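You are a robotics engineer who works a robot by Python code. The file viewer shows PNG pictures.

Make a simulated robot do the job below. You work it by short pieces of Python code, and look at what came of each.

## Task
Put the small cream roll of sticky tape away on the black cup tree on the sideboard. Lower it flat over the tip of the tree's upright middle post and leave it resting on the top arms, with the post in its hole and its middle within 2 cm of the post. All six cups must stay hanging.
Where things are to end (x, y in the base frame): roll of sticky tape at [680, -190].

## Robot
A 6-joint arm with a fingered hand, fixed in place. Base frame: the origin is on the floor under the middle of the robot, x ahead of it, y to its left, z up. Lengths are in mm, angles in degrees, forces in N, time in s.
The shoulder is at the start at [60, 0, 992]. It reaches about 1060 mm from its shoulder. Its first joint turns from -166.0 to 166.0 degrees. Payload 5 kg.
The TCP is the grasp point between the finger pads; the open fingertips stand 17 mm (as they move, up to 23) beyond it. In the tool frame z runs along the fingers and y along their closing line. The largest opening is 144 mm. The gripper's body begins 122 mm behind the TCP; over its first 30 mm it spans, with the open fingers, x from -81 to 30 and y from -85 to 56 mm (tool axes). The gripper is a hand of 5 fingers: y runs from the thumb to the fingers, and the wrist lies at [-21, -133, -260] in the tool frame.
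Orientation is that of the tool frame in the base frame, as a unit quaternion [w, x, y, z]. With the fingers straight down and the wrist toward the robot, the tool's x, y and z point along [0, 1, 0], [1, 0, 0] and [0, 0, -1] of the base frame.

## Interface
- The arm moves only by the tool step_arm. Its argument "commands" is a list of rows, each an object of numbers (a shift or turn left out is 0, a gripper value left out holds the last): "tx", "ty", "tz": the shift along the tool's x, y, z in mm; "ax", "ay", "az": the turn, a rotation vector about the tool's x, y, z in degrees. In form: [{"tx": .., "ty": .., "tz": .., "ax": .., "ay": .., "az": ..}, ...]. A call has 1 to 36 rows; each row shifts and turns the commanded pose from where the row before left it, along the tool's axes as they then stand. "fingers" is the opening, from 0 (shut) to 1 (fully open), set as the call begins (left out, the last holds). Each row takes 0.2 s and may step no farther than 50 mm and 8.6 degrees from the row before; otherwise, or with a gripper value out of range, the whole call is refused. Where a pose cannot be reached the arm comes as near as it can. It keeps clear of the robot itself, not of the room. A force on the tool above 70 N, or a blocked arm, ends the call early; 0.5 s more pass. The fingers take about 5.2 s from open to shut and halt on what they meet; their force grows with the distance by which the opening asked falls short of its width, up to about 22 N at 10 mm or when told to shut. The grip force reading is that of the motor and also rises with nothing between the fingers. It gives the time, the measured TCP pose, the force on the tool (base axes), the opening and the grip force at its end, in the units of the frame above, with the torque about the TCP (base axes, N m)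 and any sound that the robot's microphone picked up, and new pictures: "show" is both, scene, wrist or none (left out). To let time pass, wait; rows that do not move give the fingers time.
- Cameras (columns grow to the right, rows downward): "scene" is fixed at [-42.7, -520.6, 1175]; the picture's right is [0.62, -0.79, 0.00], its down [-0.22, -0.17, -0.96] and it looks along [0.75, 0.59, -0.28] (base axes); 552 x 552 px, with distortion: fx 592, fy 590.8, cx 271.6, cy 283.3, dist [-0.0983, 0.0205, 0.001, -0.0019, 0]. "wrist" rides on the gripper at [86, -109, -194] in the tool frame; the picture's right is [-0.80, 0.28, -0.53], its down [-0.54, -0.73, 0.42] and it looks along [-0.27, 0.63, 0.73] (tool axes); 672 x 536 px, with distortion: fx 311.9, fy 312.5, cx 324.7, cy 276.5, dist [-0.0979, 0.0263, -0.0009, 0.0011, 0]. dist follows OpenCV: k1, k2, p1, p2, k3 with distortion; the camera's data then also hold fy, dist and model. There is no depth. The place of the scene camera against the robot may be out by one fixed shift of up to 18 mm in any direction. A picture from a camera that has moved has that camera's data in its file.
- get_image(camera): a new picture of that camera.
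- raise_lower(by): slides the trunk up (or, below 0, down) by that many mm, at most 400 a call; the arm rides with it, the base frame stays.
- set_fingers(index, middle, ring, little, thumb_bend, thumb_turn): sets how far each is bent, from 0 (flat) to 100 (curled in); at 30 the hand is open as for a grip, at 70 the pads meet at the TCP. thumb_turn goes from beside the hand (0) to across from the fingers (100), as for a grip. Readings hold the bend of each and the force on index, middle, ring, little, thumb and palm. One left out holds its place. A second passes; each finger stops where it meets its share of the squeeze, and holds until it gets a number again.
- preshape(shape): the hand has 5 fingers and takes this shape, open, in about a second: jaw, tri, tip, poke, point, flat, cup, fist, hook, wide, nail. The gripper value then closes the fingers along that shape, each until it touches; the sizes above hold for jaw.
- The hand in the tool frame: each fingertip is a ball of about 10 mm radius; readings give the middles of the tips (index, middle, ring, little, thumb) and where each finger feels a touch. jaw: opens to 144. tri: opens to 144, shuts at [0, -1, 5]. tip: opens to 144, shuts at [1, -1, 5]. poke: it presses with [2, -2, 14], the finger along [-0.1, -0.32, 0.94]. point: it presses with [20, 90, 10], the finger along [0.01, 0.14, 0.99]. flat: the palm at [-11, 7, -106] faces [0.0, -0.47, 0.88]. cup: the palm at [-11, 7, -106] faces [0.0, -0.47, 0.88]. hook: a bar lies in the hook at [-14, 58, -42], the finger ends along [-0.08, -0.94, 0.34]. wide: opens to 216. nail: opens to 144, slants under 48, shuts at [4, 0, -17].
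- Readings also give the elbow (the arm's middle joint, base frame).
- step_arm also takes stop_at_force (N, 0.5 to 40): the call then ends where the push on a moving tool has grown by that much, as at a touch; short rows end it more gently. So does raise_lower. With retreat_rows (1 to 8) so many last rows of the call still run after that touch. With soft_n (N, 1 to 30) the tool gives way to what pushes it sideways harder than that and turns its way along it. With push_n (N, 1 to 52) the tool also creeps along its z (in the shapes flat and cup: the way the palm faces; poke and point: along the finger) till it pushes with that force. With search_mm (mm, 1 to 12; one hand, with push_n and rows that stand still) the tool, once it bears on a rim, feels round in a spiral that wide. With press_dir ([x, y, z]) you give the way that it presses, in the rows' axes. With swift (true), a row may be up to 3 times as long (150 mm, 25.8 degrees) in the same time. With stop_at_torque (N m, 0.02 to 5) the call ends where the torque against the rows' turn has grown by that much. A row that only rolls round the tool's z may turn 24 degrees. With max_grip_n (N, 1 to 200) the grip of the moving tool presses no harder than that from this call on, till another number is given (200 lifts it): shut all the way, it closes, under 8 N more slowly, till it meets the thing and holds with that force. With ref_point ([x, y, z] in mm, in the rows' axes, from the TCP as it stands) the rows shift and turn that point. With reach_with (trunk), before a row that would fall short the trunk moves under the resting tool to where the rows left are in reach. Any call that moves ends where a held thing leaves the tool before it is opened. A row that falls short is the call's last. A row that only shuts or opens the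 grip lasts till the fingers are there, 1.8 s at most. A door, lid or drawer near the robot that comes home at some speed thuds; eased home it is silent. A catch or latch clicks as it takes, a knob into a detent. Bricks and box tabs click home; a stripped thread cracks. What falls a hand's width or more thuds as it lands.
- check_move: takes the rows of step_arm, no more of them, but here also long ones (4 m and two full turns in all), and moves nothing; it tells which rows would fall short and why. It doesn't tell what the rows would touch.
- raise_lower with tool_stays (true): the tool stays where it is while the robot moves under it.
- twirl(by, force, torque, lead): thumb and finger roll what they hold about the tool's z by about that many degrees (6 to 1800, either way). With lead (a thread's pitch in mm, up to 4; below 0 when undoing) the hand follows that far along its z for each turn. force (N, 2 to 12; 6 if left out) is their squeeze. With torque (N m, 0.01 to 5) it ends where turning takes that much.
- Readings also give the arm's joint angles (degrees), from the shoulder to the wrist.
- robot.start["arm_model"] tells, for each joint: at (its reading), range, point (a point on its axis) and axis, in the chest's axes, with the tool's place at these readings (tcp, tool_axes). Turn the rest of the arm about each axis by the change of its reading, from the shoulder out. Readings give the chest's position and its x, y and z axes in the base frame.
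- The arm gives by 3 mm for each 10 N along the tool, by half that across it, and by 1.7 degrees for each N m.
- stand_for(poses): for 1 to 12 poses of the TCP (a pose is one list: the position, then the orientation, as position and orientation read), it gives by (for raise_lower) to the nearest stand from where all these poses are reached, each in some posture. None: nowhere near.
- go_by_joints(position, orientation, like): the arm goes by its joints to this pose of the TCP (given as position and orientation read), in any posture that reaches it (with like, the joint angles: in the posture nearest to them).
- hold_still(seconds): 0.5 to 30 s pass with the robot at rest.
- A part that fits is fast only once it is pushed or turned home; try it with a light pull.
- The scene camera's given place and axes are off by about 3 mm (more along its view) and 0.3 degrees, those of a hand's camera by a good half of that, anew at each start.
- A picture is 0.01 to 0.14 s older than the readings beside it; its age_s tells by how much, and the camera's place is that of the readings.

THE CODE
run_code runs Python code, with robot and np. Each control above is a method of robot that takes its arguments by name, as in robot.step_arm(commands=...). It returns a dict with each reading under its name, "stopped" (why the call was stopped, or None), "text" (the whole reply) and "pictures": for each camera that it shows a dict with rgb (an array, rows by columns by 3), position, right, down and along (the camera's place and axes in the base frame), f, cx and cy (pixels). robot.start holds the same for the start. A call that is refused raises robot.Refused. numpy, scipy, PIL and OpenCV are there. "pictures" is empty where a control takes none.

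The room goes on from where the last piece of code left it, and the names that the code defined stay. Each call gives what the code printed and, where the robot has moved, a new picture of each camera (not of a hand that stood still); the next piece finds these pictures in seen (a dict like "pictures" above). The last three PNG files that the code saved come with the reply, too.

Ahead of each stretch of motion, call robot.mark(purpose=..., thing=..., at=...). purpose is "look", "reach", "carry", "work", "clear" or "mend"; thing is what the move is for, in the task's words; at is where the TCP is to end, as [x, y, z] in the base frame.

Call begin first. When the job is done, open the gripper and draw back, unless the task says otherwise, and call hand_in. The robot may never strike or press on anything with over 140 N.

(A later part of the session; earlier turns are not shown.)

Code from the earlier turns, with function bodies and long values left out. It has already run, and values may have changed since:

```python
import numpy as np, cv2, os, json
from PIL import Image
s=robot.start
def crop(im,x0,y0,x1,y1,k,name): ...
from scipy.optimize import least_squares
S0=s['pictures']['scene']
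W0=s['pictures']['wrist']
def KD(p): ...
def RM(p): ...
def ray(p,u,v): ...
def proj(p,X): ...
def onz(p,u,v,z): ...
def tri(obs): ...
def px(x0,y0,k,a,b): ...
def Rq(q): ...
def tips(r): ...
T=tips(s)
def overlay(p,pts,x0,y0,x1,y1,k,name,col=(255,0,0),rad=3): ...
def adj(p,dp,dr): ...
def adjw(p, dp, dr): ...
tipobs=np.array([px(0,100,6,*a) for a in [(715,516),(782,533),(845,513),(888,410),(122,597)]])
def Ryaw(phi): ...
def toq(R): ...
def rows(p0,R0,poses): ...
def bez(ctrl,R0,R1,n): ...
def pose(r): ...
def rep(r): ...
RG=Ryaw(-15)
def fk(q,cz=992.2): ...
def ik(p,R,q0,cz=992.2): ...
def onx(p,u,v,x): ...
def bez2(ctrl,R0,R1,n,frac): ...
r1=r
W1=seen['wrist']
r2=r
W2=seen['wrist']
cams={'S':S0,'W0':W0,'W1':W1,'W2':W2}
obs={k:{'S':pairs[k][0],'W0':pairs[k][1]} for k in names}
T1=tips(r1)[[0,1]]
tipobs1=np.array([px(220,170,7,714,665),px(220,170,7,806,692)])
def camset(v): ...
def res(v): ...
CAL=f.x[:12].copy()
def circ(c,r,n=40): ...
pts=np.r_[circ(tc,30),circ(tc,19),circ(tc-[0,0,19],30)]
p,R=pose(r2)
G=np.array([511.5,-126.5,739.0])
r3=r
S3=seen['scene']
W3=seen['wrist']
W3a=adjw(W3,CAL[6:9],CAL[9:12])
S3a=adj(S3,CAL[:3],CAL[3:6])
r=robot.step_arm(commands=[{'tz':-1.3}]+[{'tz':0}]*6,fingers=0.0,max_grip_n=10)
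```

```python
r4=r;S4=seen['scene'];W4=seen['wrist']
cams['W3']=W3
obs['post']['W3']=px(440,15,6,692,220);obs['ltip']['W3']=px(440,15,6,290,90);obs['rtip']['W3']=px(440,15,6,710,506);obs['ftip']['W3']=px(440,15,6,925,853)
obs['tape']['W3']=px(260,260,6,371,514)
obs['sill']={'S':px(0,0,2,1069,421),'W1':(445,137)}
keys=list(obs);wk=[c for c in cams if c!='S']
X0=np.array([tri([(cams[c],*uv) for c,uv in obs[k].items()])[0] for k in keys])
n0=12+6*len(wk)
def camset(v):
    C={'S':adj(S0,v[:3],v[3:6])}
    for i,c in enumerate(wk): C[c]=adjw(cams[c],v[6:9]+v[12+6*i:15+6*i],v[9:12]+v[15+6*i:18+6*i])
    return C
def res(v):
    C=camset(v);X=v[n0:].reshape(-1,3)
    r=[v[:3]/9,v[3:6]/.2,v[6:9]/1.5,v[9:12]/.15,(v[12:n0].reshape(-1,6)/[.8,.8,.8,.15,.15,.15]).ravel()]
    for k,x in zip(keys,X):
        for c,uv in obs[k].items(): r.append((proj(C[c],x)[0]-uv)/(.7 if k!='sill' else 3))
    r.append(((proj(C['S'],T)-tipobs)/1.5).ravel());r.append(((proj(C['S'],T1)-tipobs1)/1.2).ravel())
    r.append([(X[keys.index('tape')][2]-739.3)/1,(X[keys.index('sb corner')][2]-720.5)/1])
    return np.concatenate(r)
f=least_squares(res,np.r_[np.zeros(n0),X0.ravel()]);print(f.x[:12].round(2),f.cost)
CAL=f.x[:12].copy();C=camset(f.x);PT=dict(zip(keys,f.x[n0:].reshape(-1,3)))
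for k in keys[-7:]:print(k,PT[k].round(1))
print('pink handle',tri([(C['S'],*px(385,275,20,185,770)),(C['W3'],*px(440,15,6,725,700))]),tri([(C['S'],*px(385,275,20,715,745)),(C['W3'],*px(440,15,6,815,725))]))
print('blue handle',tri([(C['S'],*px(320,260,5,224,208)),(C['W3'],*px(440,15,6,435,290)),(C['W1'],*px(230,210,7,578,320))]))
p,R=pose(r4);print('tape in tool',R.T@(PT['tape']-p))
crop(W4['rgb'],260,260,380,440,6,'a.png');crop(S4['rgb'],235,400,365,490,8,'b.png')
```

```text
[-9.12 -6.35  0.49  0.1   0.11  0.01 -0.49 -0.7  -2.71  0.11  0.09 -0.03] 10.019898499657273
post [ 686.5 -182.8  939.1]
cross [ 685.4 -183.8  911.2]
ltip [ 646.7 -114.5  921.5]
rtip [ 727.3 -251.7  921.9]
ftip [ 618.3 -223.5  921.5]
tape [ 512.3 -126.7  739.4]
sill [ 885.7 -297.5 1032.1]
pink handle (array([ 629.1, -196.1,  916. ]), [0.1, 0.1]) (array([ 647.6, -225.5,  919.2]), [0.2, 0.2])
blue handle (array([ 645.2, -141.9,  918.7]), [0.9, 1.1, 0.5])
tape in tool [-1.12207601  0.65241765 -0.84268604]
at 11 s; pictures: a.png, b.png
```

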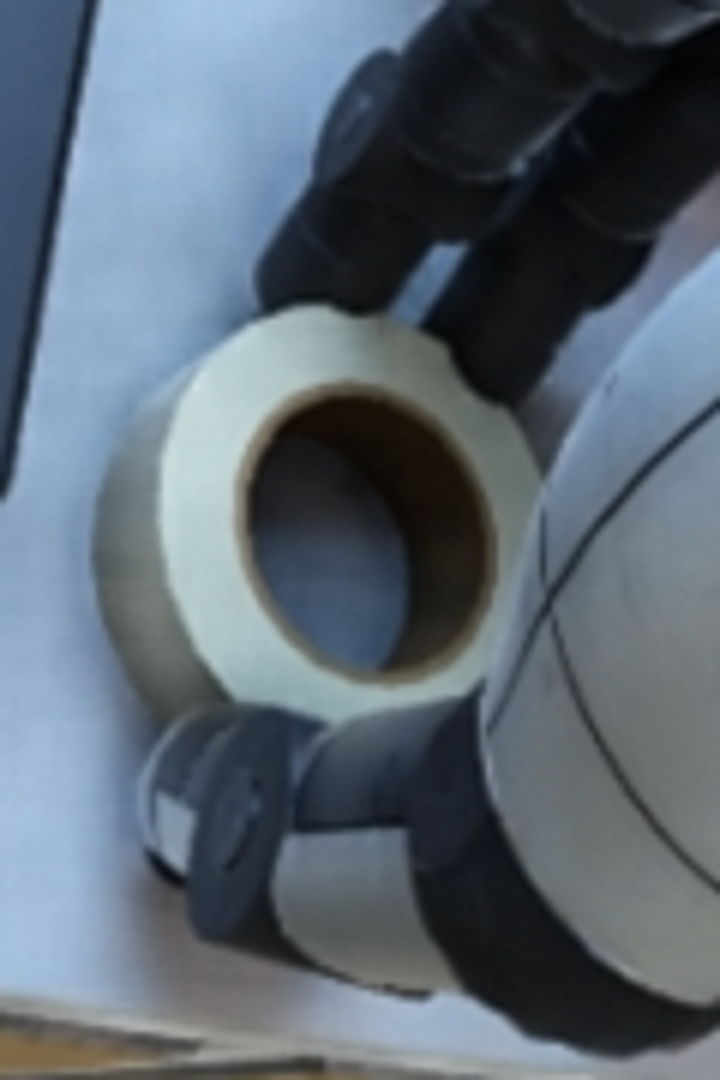

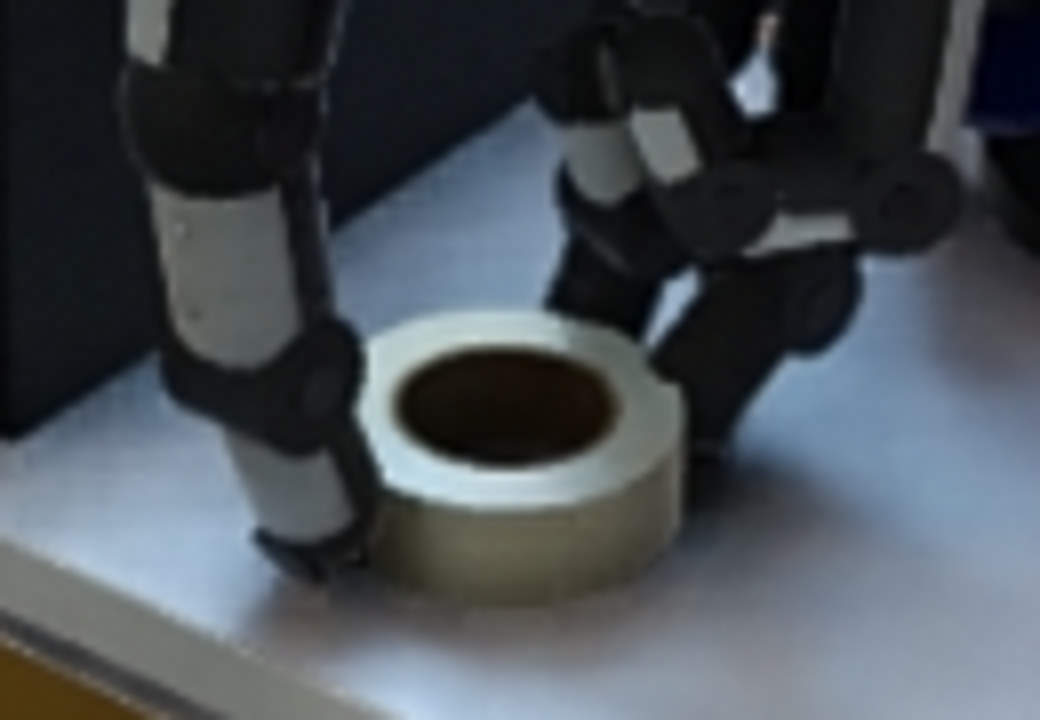

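```python
post=np.array([685.8,-183.4,939.1]);U=PT['ftip']-post;U[2]=0;U/=np.linalg.norm(U);V=PT['ltip']-PT['rtip'];V[2]=0;V/=np.linalg.norm(V);print(U,V)
for a,b in (((615,185),(735,325)),((630,220),(835,535))):
    X,e=tri([(C['S'],*px(320,260,5,*a)),(C['W2'],*px(380,100,8,*b))]);print(X,e,(X-post)@U,(X-post)@V)
p,R=pose(r4)
off=np.array([-1,-1.2,0]);A=post+6*U-RG@off;A[2]=972;print(A)
path=bez([p,p+[0,0,180],[500,-122,1030],[A[0]-25,A[1]+9,1020],A],R,RG,20)
print(np.array([q for q,_ in path]).round())
print(robot.check_move(commands=rows(p,R,path+[(A-[0,0,42],RG)]))['text'])
```

```text
[-0.85986425 -0.51052274  0.        ] [-0.50638514  0.86230742  0.        ]
[ 728.1 -223.2  919.1] [0.3, 0.3] -16.053452802768877 -55.73992673582773
[ 700.7 -238.9  917.3] [1.9, 1.9] 15.522034721173506 -55.40320058079463
[ 682.05874452 -185.80779347  972.        ]
[[ 512. -125.  742.]
 [ 512. -125.  750.]
 [ 512. -125.  763.]
 [ 512. -125.  780.]
 [ 512. -125.  801.]
 [ 512. -126.  825.]
 [ 513. -126.  851.]
 [ 516. -127.  879.]
 [ 520. -128.  908.]
 [ 528. -131.  937.]
 [ 542. -136.  963.]
 [ 561. -143.  984.]
 [ 585. -151.  996.]
 [ 609. -160. 1001.]
 [ 632. -168. 1000.]
 [ 651. -175.  996.]
 [ 666. -180.  988.]
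 [ 675. -183.  981.]
 [ 681. -185.  974.]
 [ 682. -186.  972.]]
every row is in reach
fingertips at the last pose, as now bent (base frame): [[715.0, -183.0, 924.0], [709.0, -208.0, 925.0], [664.0, -219.0, 1009.0], [658.0, -234.0, 1018.0], [645.0, -177.0, 925.0]]
at 11 s; pictures: scene, wrist
```

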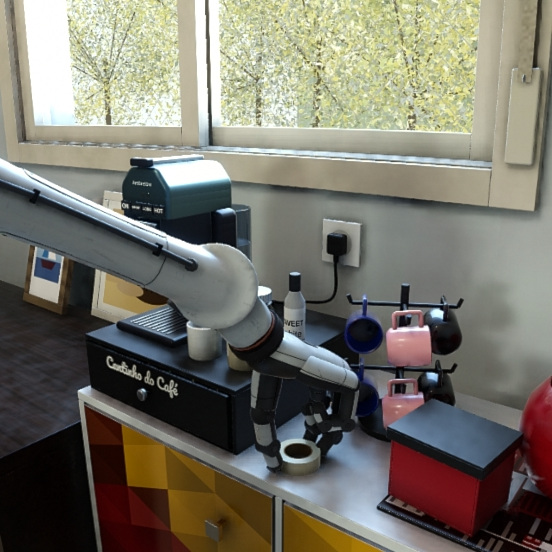

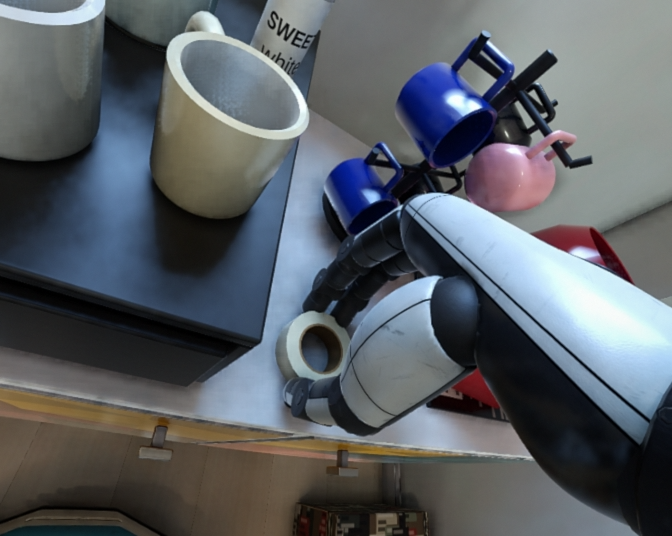

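```python
robot.mark(purpose='carry',thing='roll of sticky tape',at=[682,-186,932])
A[2]=968
path=bez([p,p+[0,0,180],[500,-122,1030],[A[0]-25,A[1]+9,1020],A],R,RG,20)
r=robot.step_arm(commands=rows(p,R,path));rep(r)
```

```text
time_s: 16.5
position: [682.5, -187.5, 968.9]
orientation: [0.0, 0.793, 0.609, -0.002]
wrist_force: [0.5, -0.1, -0.4]
ft_torque: [0.0, 0.01, 0.03]
opening: 45.0
finger_force: 10.2
shape: tri
bend: [59.0, 59.0, 100.0, 100.0, 56.0, 100.0]
finger forces: [4.6, 5.2, 0.1, 0.0, 9.1, 0.0]
fingertips: [[12.4, 29.7, 6.0], [-13.0, 31.2, 5.1], [-36.1, -6.0, -92.9], [-52.8, -8.1, -100.1], [0.4, -37.1, 4.6]]
touch: [[7.4, 24.1, 5.5], [-10.7, 23.2, 5.4], -, -, [-2.6, -29.6, 4.1]]
joint angles: [19.5, 12.4, 0.0, 71.8, -16.0, 69.5, -24.5]
elbow: [166.5, -35.1, 1148.1]
joints allow a turn about the tool's z of: [90.0, -70.0]
trunk travel left (down, up): [-221.0, 369.0]
chest position: [1.6, -0.2, 811.2]
chest axes: [[1.0, 0.0, -0.001], [0.0, 1.0, 0.0001], [0.001, -0.0001, 1.0]]
at 16 s; pictures: scene, wrist
```

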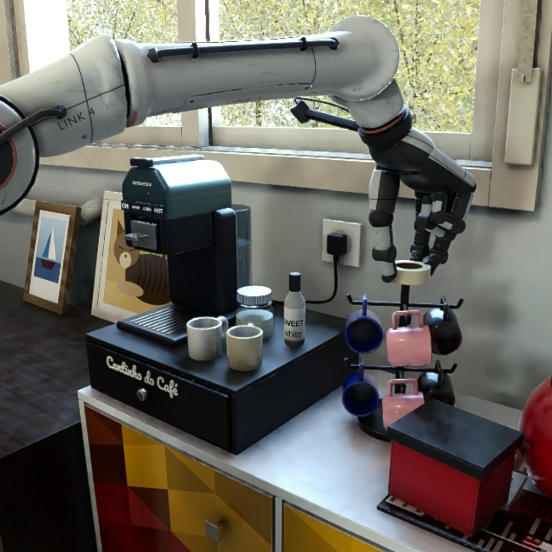

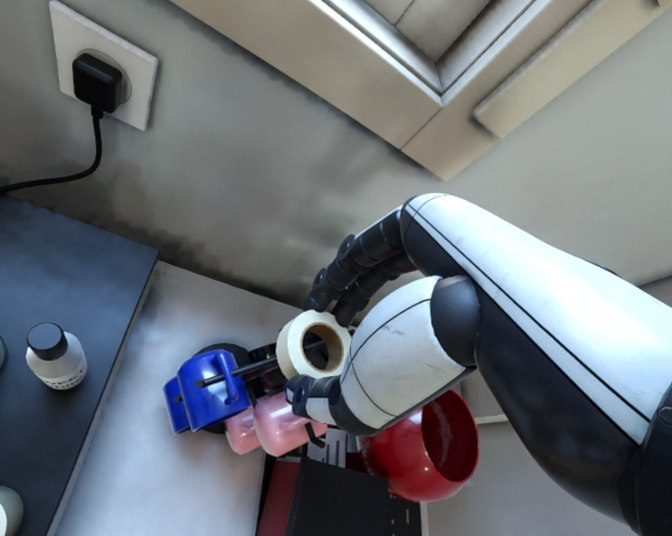

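```python
r5=r;S5=seen['scene'];W5=seen['wrist']
W5a=adjw(W5,CAL[6:9],CAL[9:12]);S5a=adj(S5,CAL[:3],CAL[3:6])
p,R=pose(r5);tc=p+R@[-1,-1,-0.8]
pts=np.r_[circ(tc,30),circ(tc,19),circ(tc-[0,0,19],30),[PT[k] for k in('post','cross','ltip','rtip','ftip')]]
overlay(W5a,pts,180,290,370,470,6,'a.png',rad=2)
overlay(S5a,pts,340,240,470,330,9,'b.png',rad=2)
crop(S5['rgb'],370,240,450,320,13,'c.png')
```

```text
at 16 s; pictures: a.png, b.png, c.png
```

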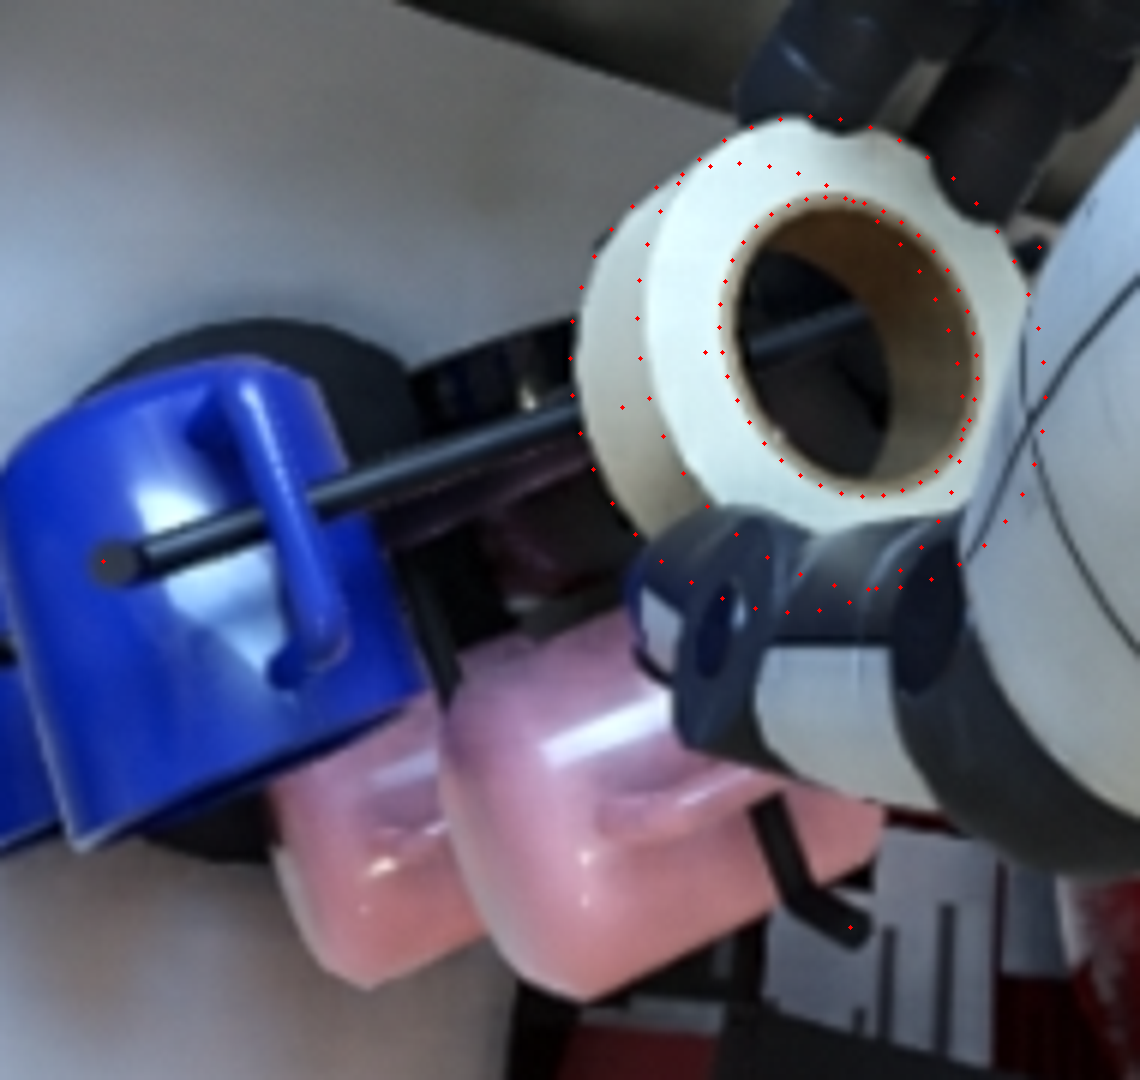

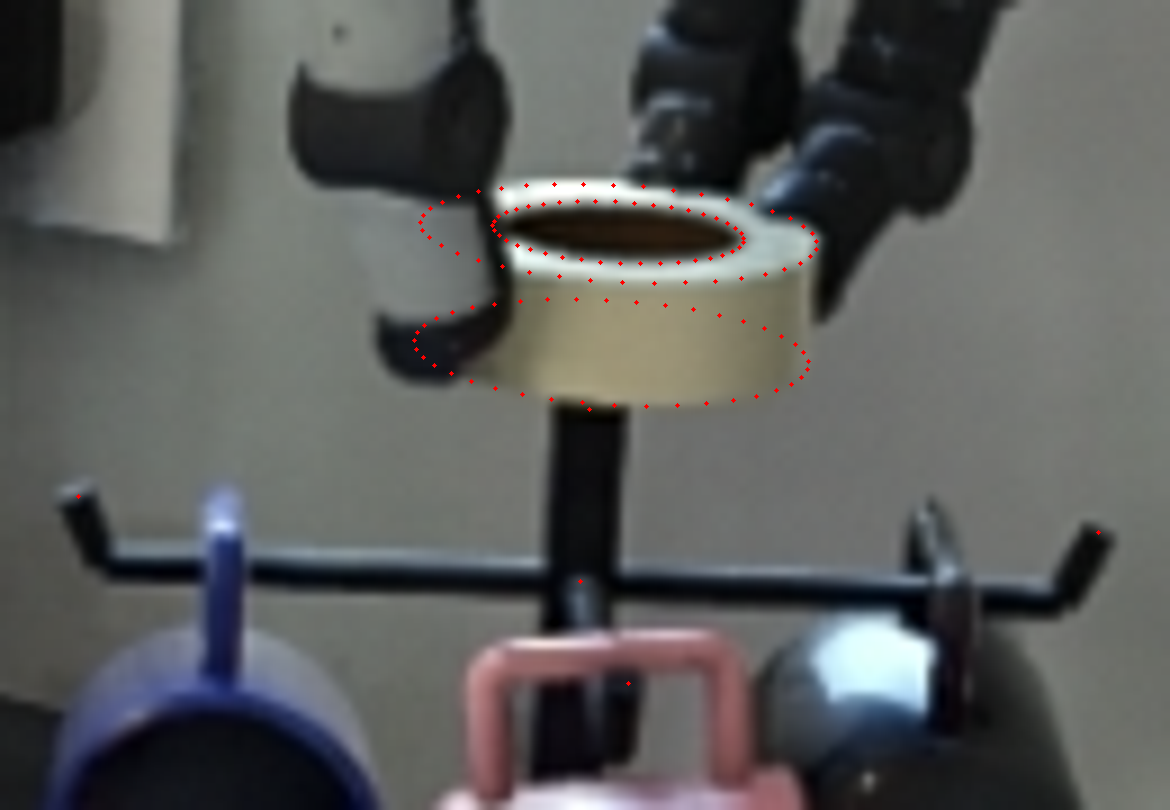

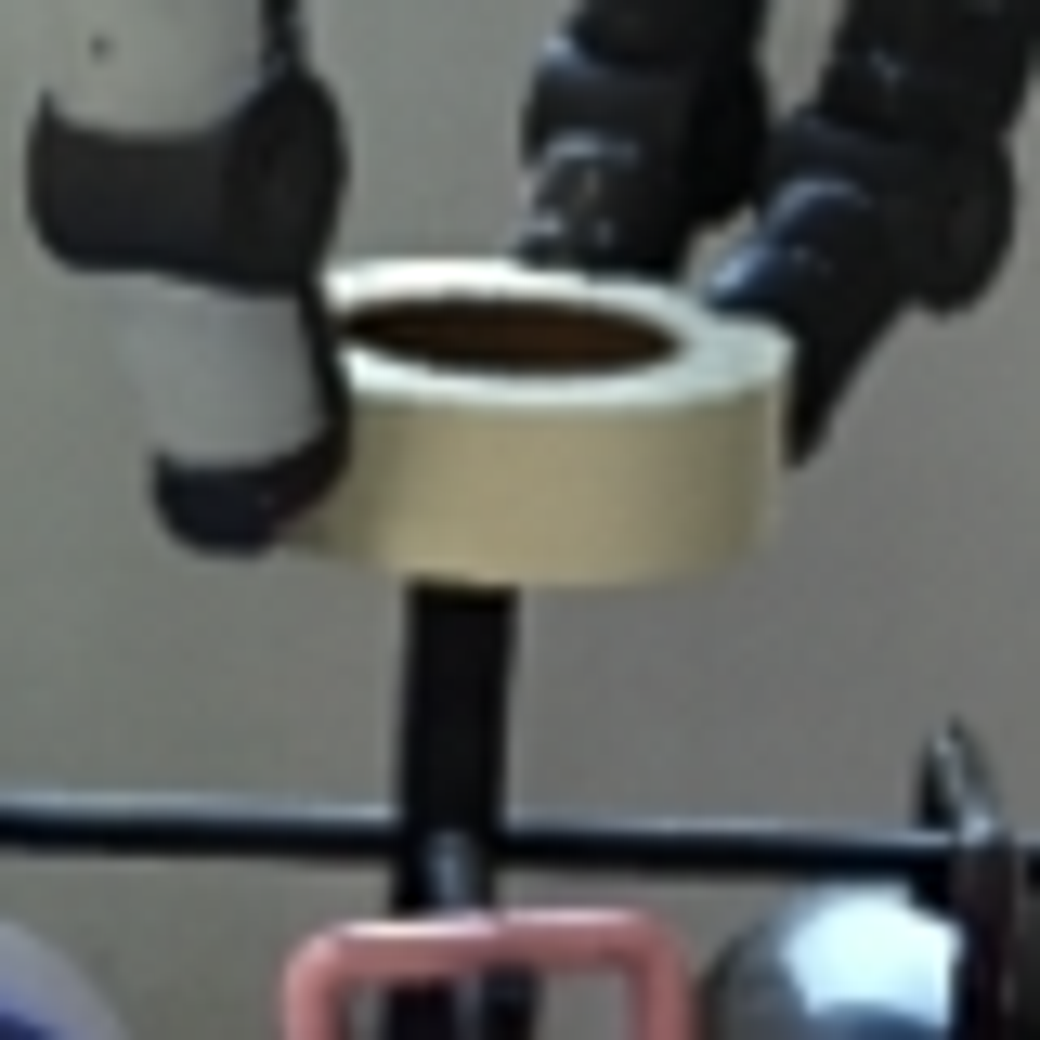

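```python
B=p+1.2*U+2.3*V
zs=[966,962,957,952,947,943,939.5,937,935.3,934.2,933.2,932.4,931.6,930.8,930.0]
ps=[]
for i,z in enumerate(zs):
    q=p+(B-p)*min(1,(i+1)/2);q[2]=z;ps.append((q,R))
robot.mark(purpose='carry',thing='roll of sticky tape',at=[float(B[0]),float(B[1]),932])
r=robot.step_arm(commands=rows(p,R,ps),stop_at_force=2);print(r['stopped']);rep(r)
```

```text
stopped in row 14: the force on the tool changed by as much as was asked; the commanded pose now lies on the row's line, as far along as the tool got
time_s: 19.8
position: [680.7, -186.3, 931.5]
orientation: [0.0, 0.793, 0.609, -0.002]
wrist_force: [0.3, 0.7, 2.7]
ft_torque: [-0.02, -0.02, 0.05]
opening: 45.0
finger_force: 10.3
shape: tri
bend: [59.0, 59.0, 100.0, 100.0, 56.0, 100.0]
finger forces: [4.7, 5.2, 0.0, 0.0, 9.4, 0.0]
fingertips: [[12.4, 29.7, 6.0], [-13.0, 31.2, 5.1], [-36.1, -6.0, -92.9], [-52.8, -8.1, -100.1], [0.4, -37.1, 4.6]]
touch: [[6.6, 23.4, 5.3], [-9.9, 23.2, 5.4], -, -, [-3.3, -29.1, 3.8]]
joint angles: [19.5, 10.8, 0.0, 79.0, -13.6, 62.5, -22.6]
elbow: [155.9, -34.3, 1151.2]
joints allow a turn about the tool's z of: [90.0, -80.0]
trunk travel left (down, up): [-221.0, 369.0]
chest position: [1.6, -0.1, 811.2]
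chest axes: [[1.0, 0.0, -0.0009], [0.0, 1.0, 0.0], [0.0009, 0.0, 1.0]]
stopped in row 14: the force on the tool changed by as much as was asked; the commanded pose now lies on the row's line, as far along as the tool got
at 20 s; pictures: scene, wrist
```

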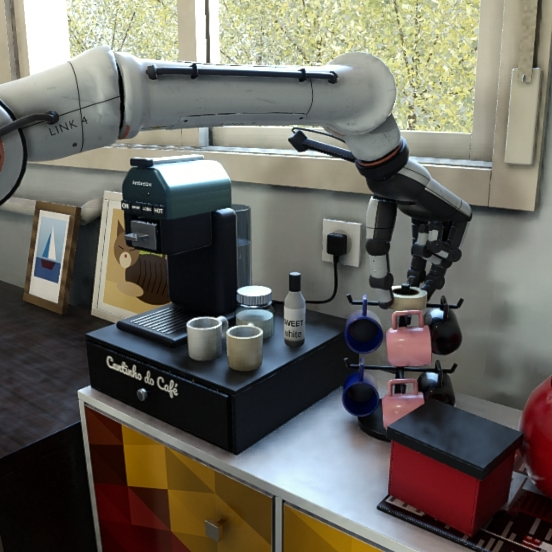

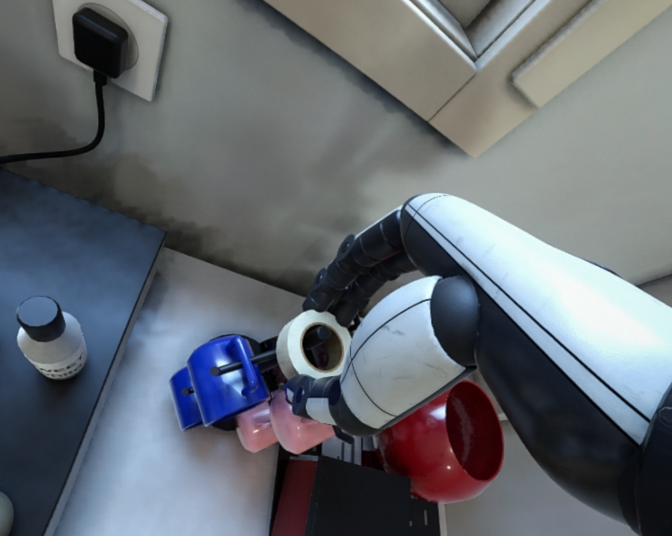

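```python
r6=r;S6=seen['scene'];W6=seen['wrist']
W6a=adjw(W6,CAL[6:9],CAL[9:12])
g=(255*(np.asarray(W6['rgb'])/255.)**.6).astype(np.uint8);W6g=dict(W6a,rgb=g)
overlay(W6g,[PT[k] for k in('post','ltip','rtip','ftip')],200,280,380,460,6,'a.png',rad=2)
crop(S6['rgb'],340,250,470,350,9,'b.png')
p,R=pose(r6);tc=p+R@[-1,-.5,-.8];print((tc-post)@U,(tc-post)@V)
```

```text
6.927253712647654 -0.264297440557673
at 20 s; pictures: a.png, b.png
```

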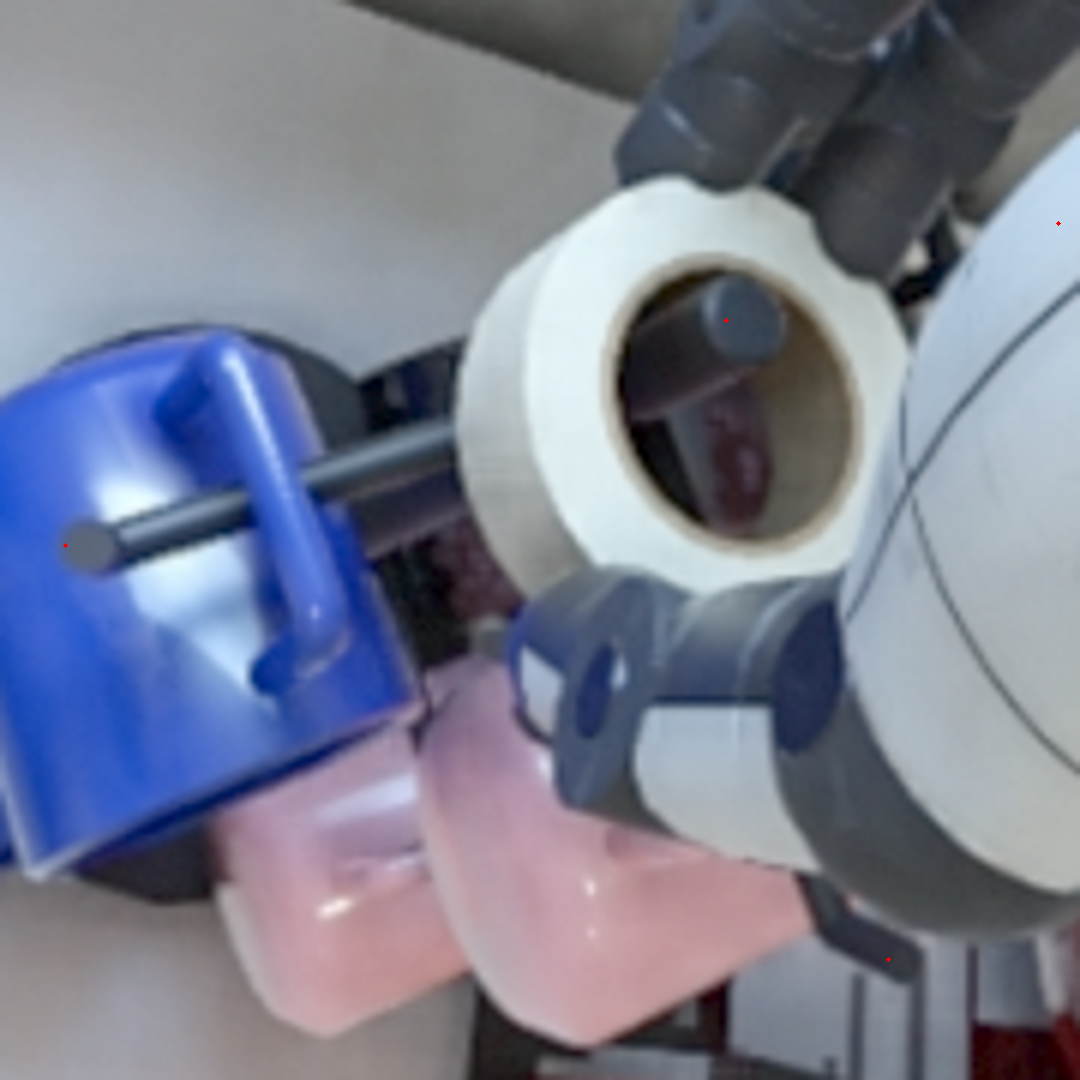

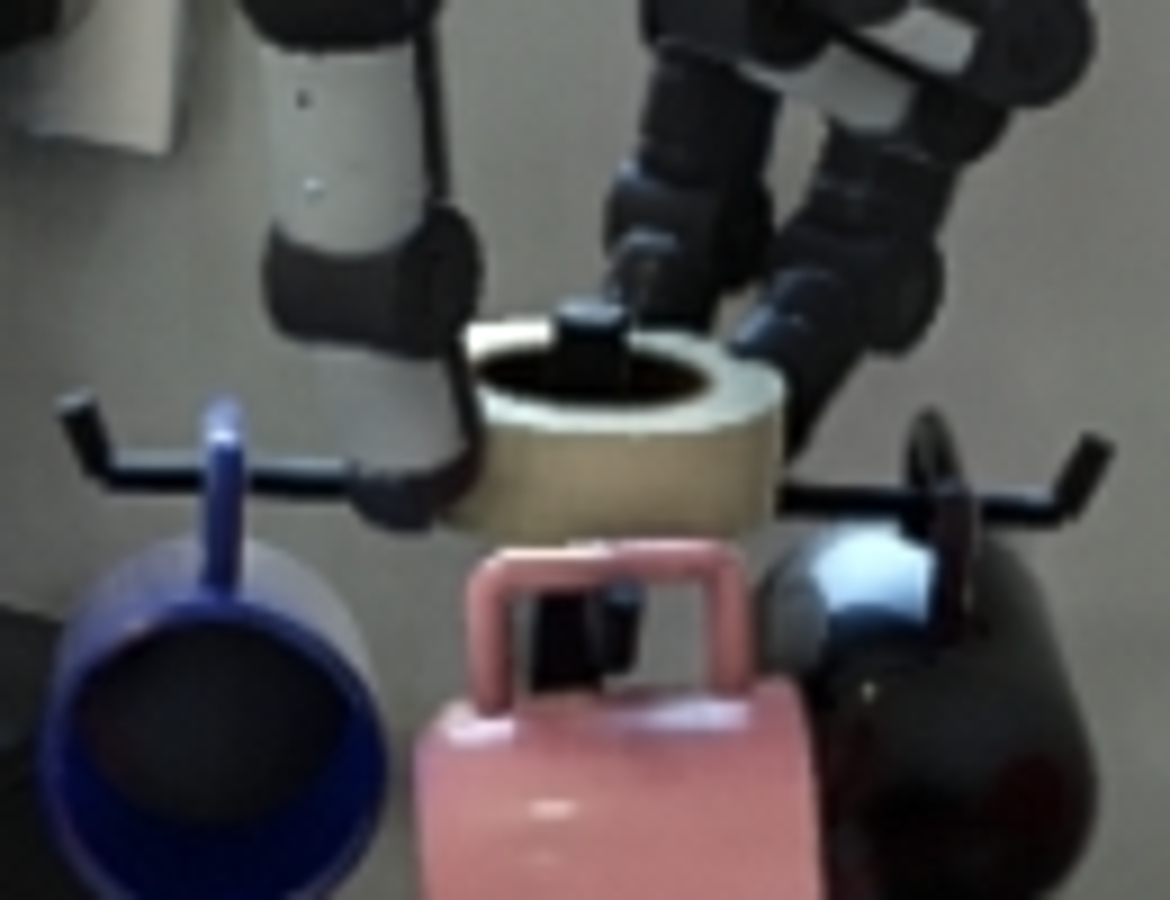

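```python
robot.mark(purpose='clear',thing='roll of sticky tape',at=[590,-162,1040])
r=robot.step_arm(commands=[{'tz':0}]*4,fingers=0.44);print(r['stopped']);rep(r)
```

```text
None
time_s: 21.6
position: [679.5, -186.7, 930.6]
orientation: [-0.001, 0.793, 0.609, -0.002]
wrist_force: [0.5, -0.6, -0.3]
mean force: [0.14, -0.03, 0.46]
ft_torque: [0.0, -0.03, -0.01]
opening: 63.1
finger_force: 0.1
shape: tri
bend: [52.0, 53.0, 95.0, 96.0, 52.0, 100.0]
finger forces: [0.0, 0.0, 0.0, 0.0, 0.0, 0.0]
fingertips: [[12.9, 41.1, 6.2], [-12.4, 41.6, 3.9], [-35.7, -10.2, -79.1], [-51.2, -11.0, -88.0], [0.2, -42.4, 4.1]]
joint angles: [19.5, 10.9, 0.0, 79.0, -13.6, 62.6, -22.6]
elbow: [155.9, -34.3, 1151.2]
joints allow a turn about the tool's z of: [90.0, -80.0]
trunk travel left (down, up): [-221.0, 369.0]
chest position: [1.6, -0.2, 811.2]
chest axes: [[1.0, 0.0, -0.001], [0.0, 1.0, 0.0001], [0.001, -0.0001, 1.0]]
at 22 s; pictures: scene, wrist
```

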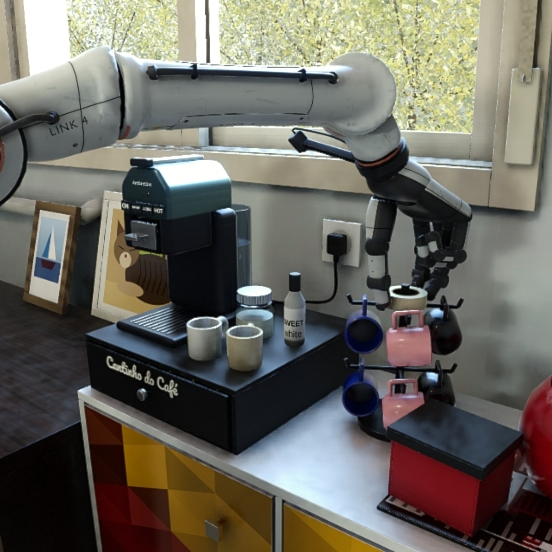

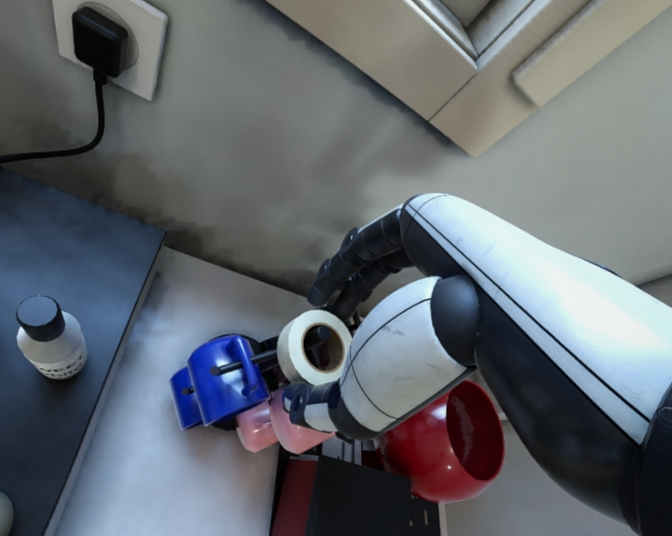

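```python
p,R=pose(r)
E=np.array([590,-162,1040.])
d=[(0,6),(0,17),(0,32),(2,50),(9,69),(23,86),(42,98),(61,105),(77,108),(88,109),(93,109.4)]
h=(E-p);h[2]=0;h/=np.linalg.norm(h)
ps=[(p+a*h+[0,0,b],R) for a,b in d]
robot.mark(purpose='clear',thing='roll of sticky tape',at=E.tolist())
r=robot.step_arm(commands=rows(p,R,ps),fingers=0.85);print(r['stopped']);rep(r)
```

```text
None
time_s: 24.3
position: [589.7, -161.1, 1040.1]
orientation: [0.0, 0.794, 0.608, -0.002]
wrist_force: [0.5, -0.5, 0.1]
ft_torque: [-0.01, 0.01, -0.02]
opening: 123.6
finger_force: 0.0
shape: tri
bend: [36.0, 36.0, 95.0, 96.0, 36.0, 98.0]
finger forces: [0.1, 0.0, 0.1, 0.1, 0.0, 0.1]
fingertips: [[13.2, 71.8, 5.9], [-12.3, 71.1, 5.8], [-35.7, -10.2, -79.1], [-51.2, -11.0, -88.0], [0.2, -71.5, 4.0]]
joint angles: [20.4, -1.0, 0.0, 77.3, -19.0, 79.1, -28.2]
elbow: [90.6, -12.9, 1170.3]
joints allow a turn about the tool's z of: [90.0, -80.0]
trunk travel left (down, up): [-221.0, 369.0]
chest position: [1.4, -0.1, 811.2]
chest axes: [[1.0, 0.0, -0.0007], [0.0, 1.0, 0.0], [0.0007, 0.0, 1.0]]
at 24 s; pictures: scene, wrist
```

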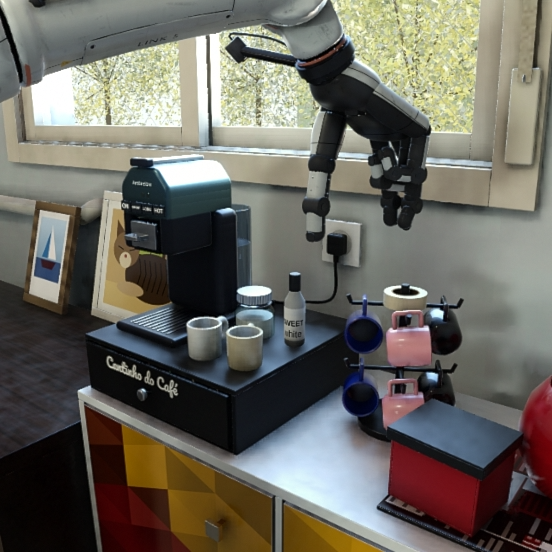

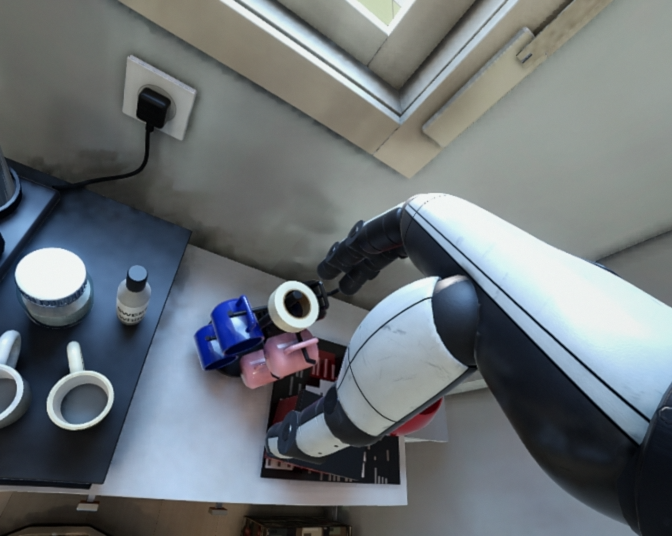

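```python
S7=seen['scene'];W7=seen['wrist'];W7a=adjw(W7,CAL[6:9],CAL[9:12])
a=np.asarray(S0['rgb'])[270:450,330:480];b=np.asarray(S7['rgb'])[270:450,330:480]
Image.fromarray(np.hstack([a,b]).astype(np.uint8)).resize((1200,720),Image.BICUBIC).save('a.png')
g=(255*(np.asarray(W7['rgb'])/255.)**.6).astype(np.uint8)
crop(g,250,265,340,355,10,'b.png')
X,e=tri([(C['S'],405.3,291.3),(W7a,296.5,304.5)]);print(X,e,np.linalg.norm((X-post)[:2]),np.linalg.norm(X[:2]-[680,-190]))
```

```text
[ 676.5 -188.1  932.8] [0.7, 0.7] 10.42017274328977 3.982461550347978
at 24 s; pictures: a.png, b.png
```

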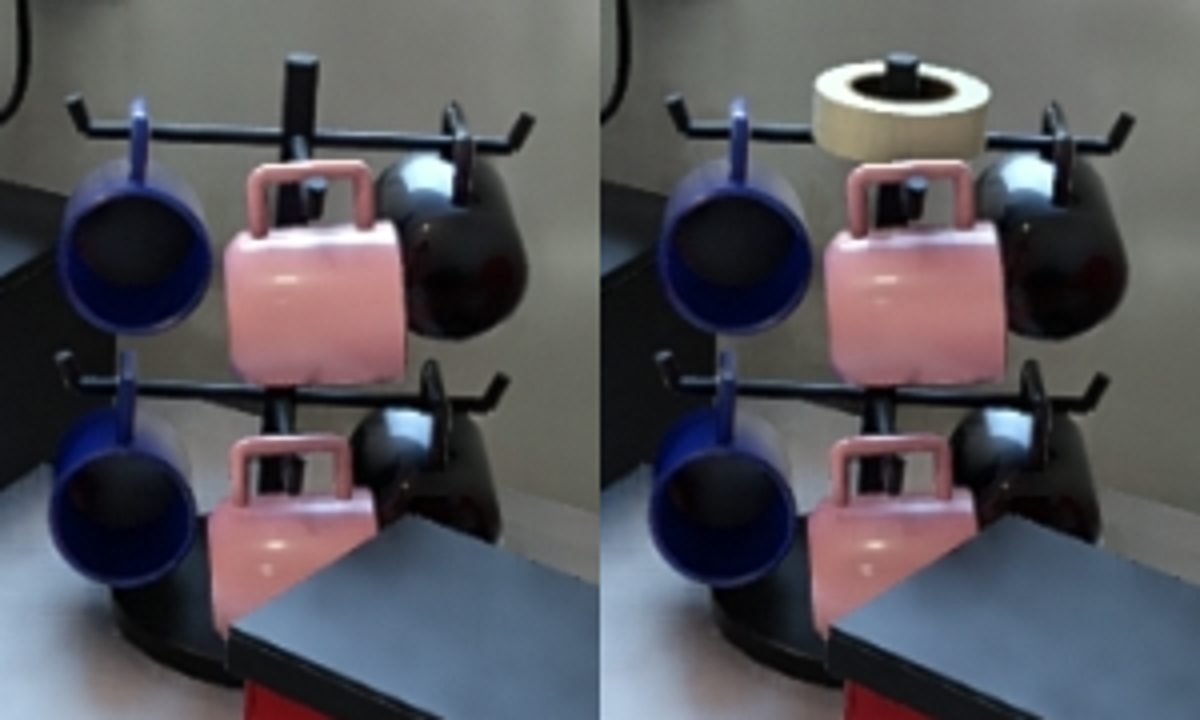

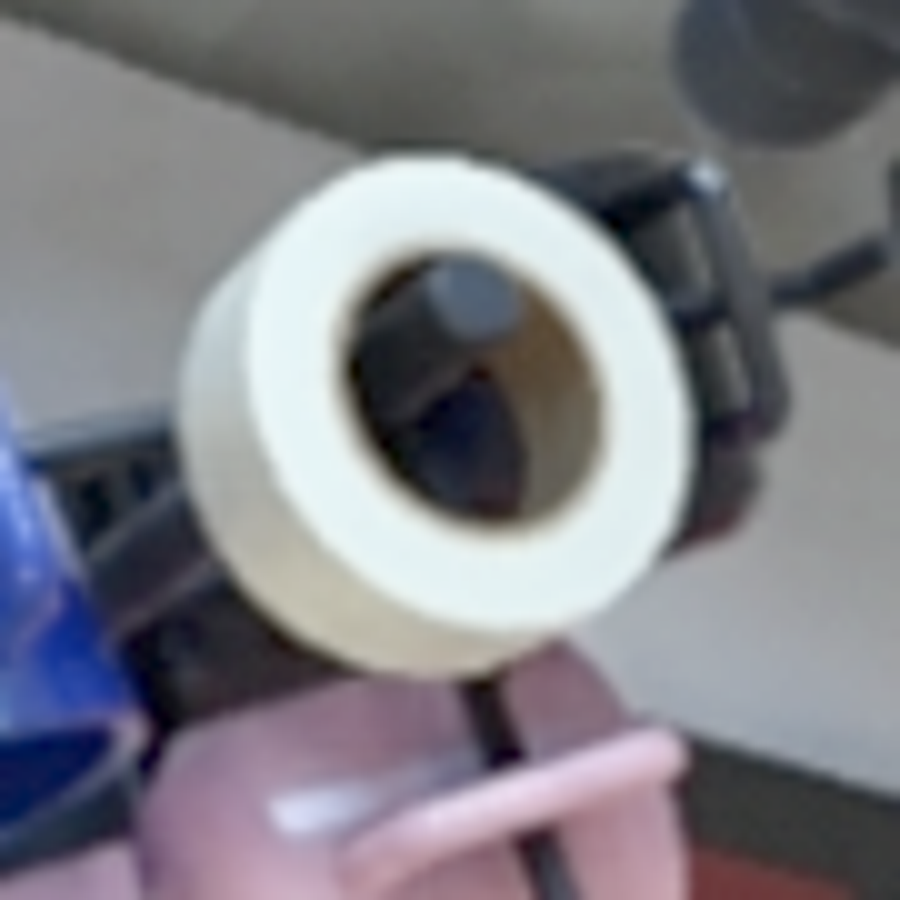

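Request:
hand_in()

```text
Handed in.
```

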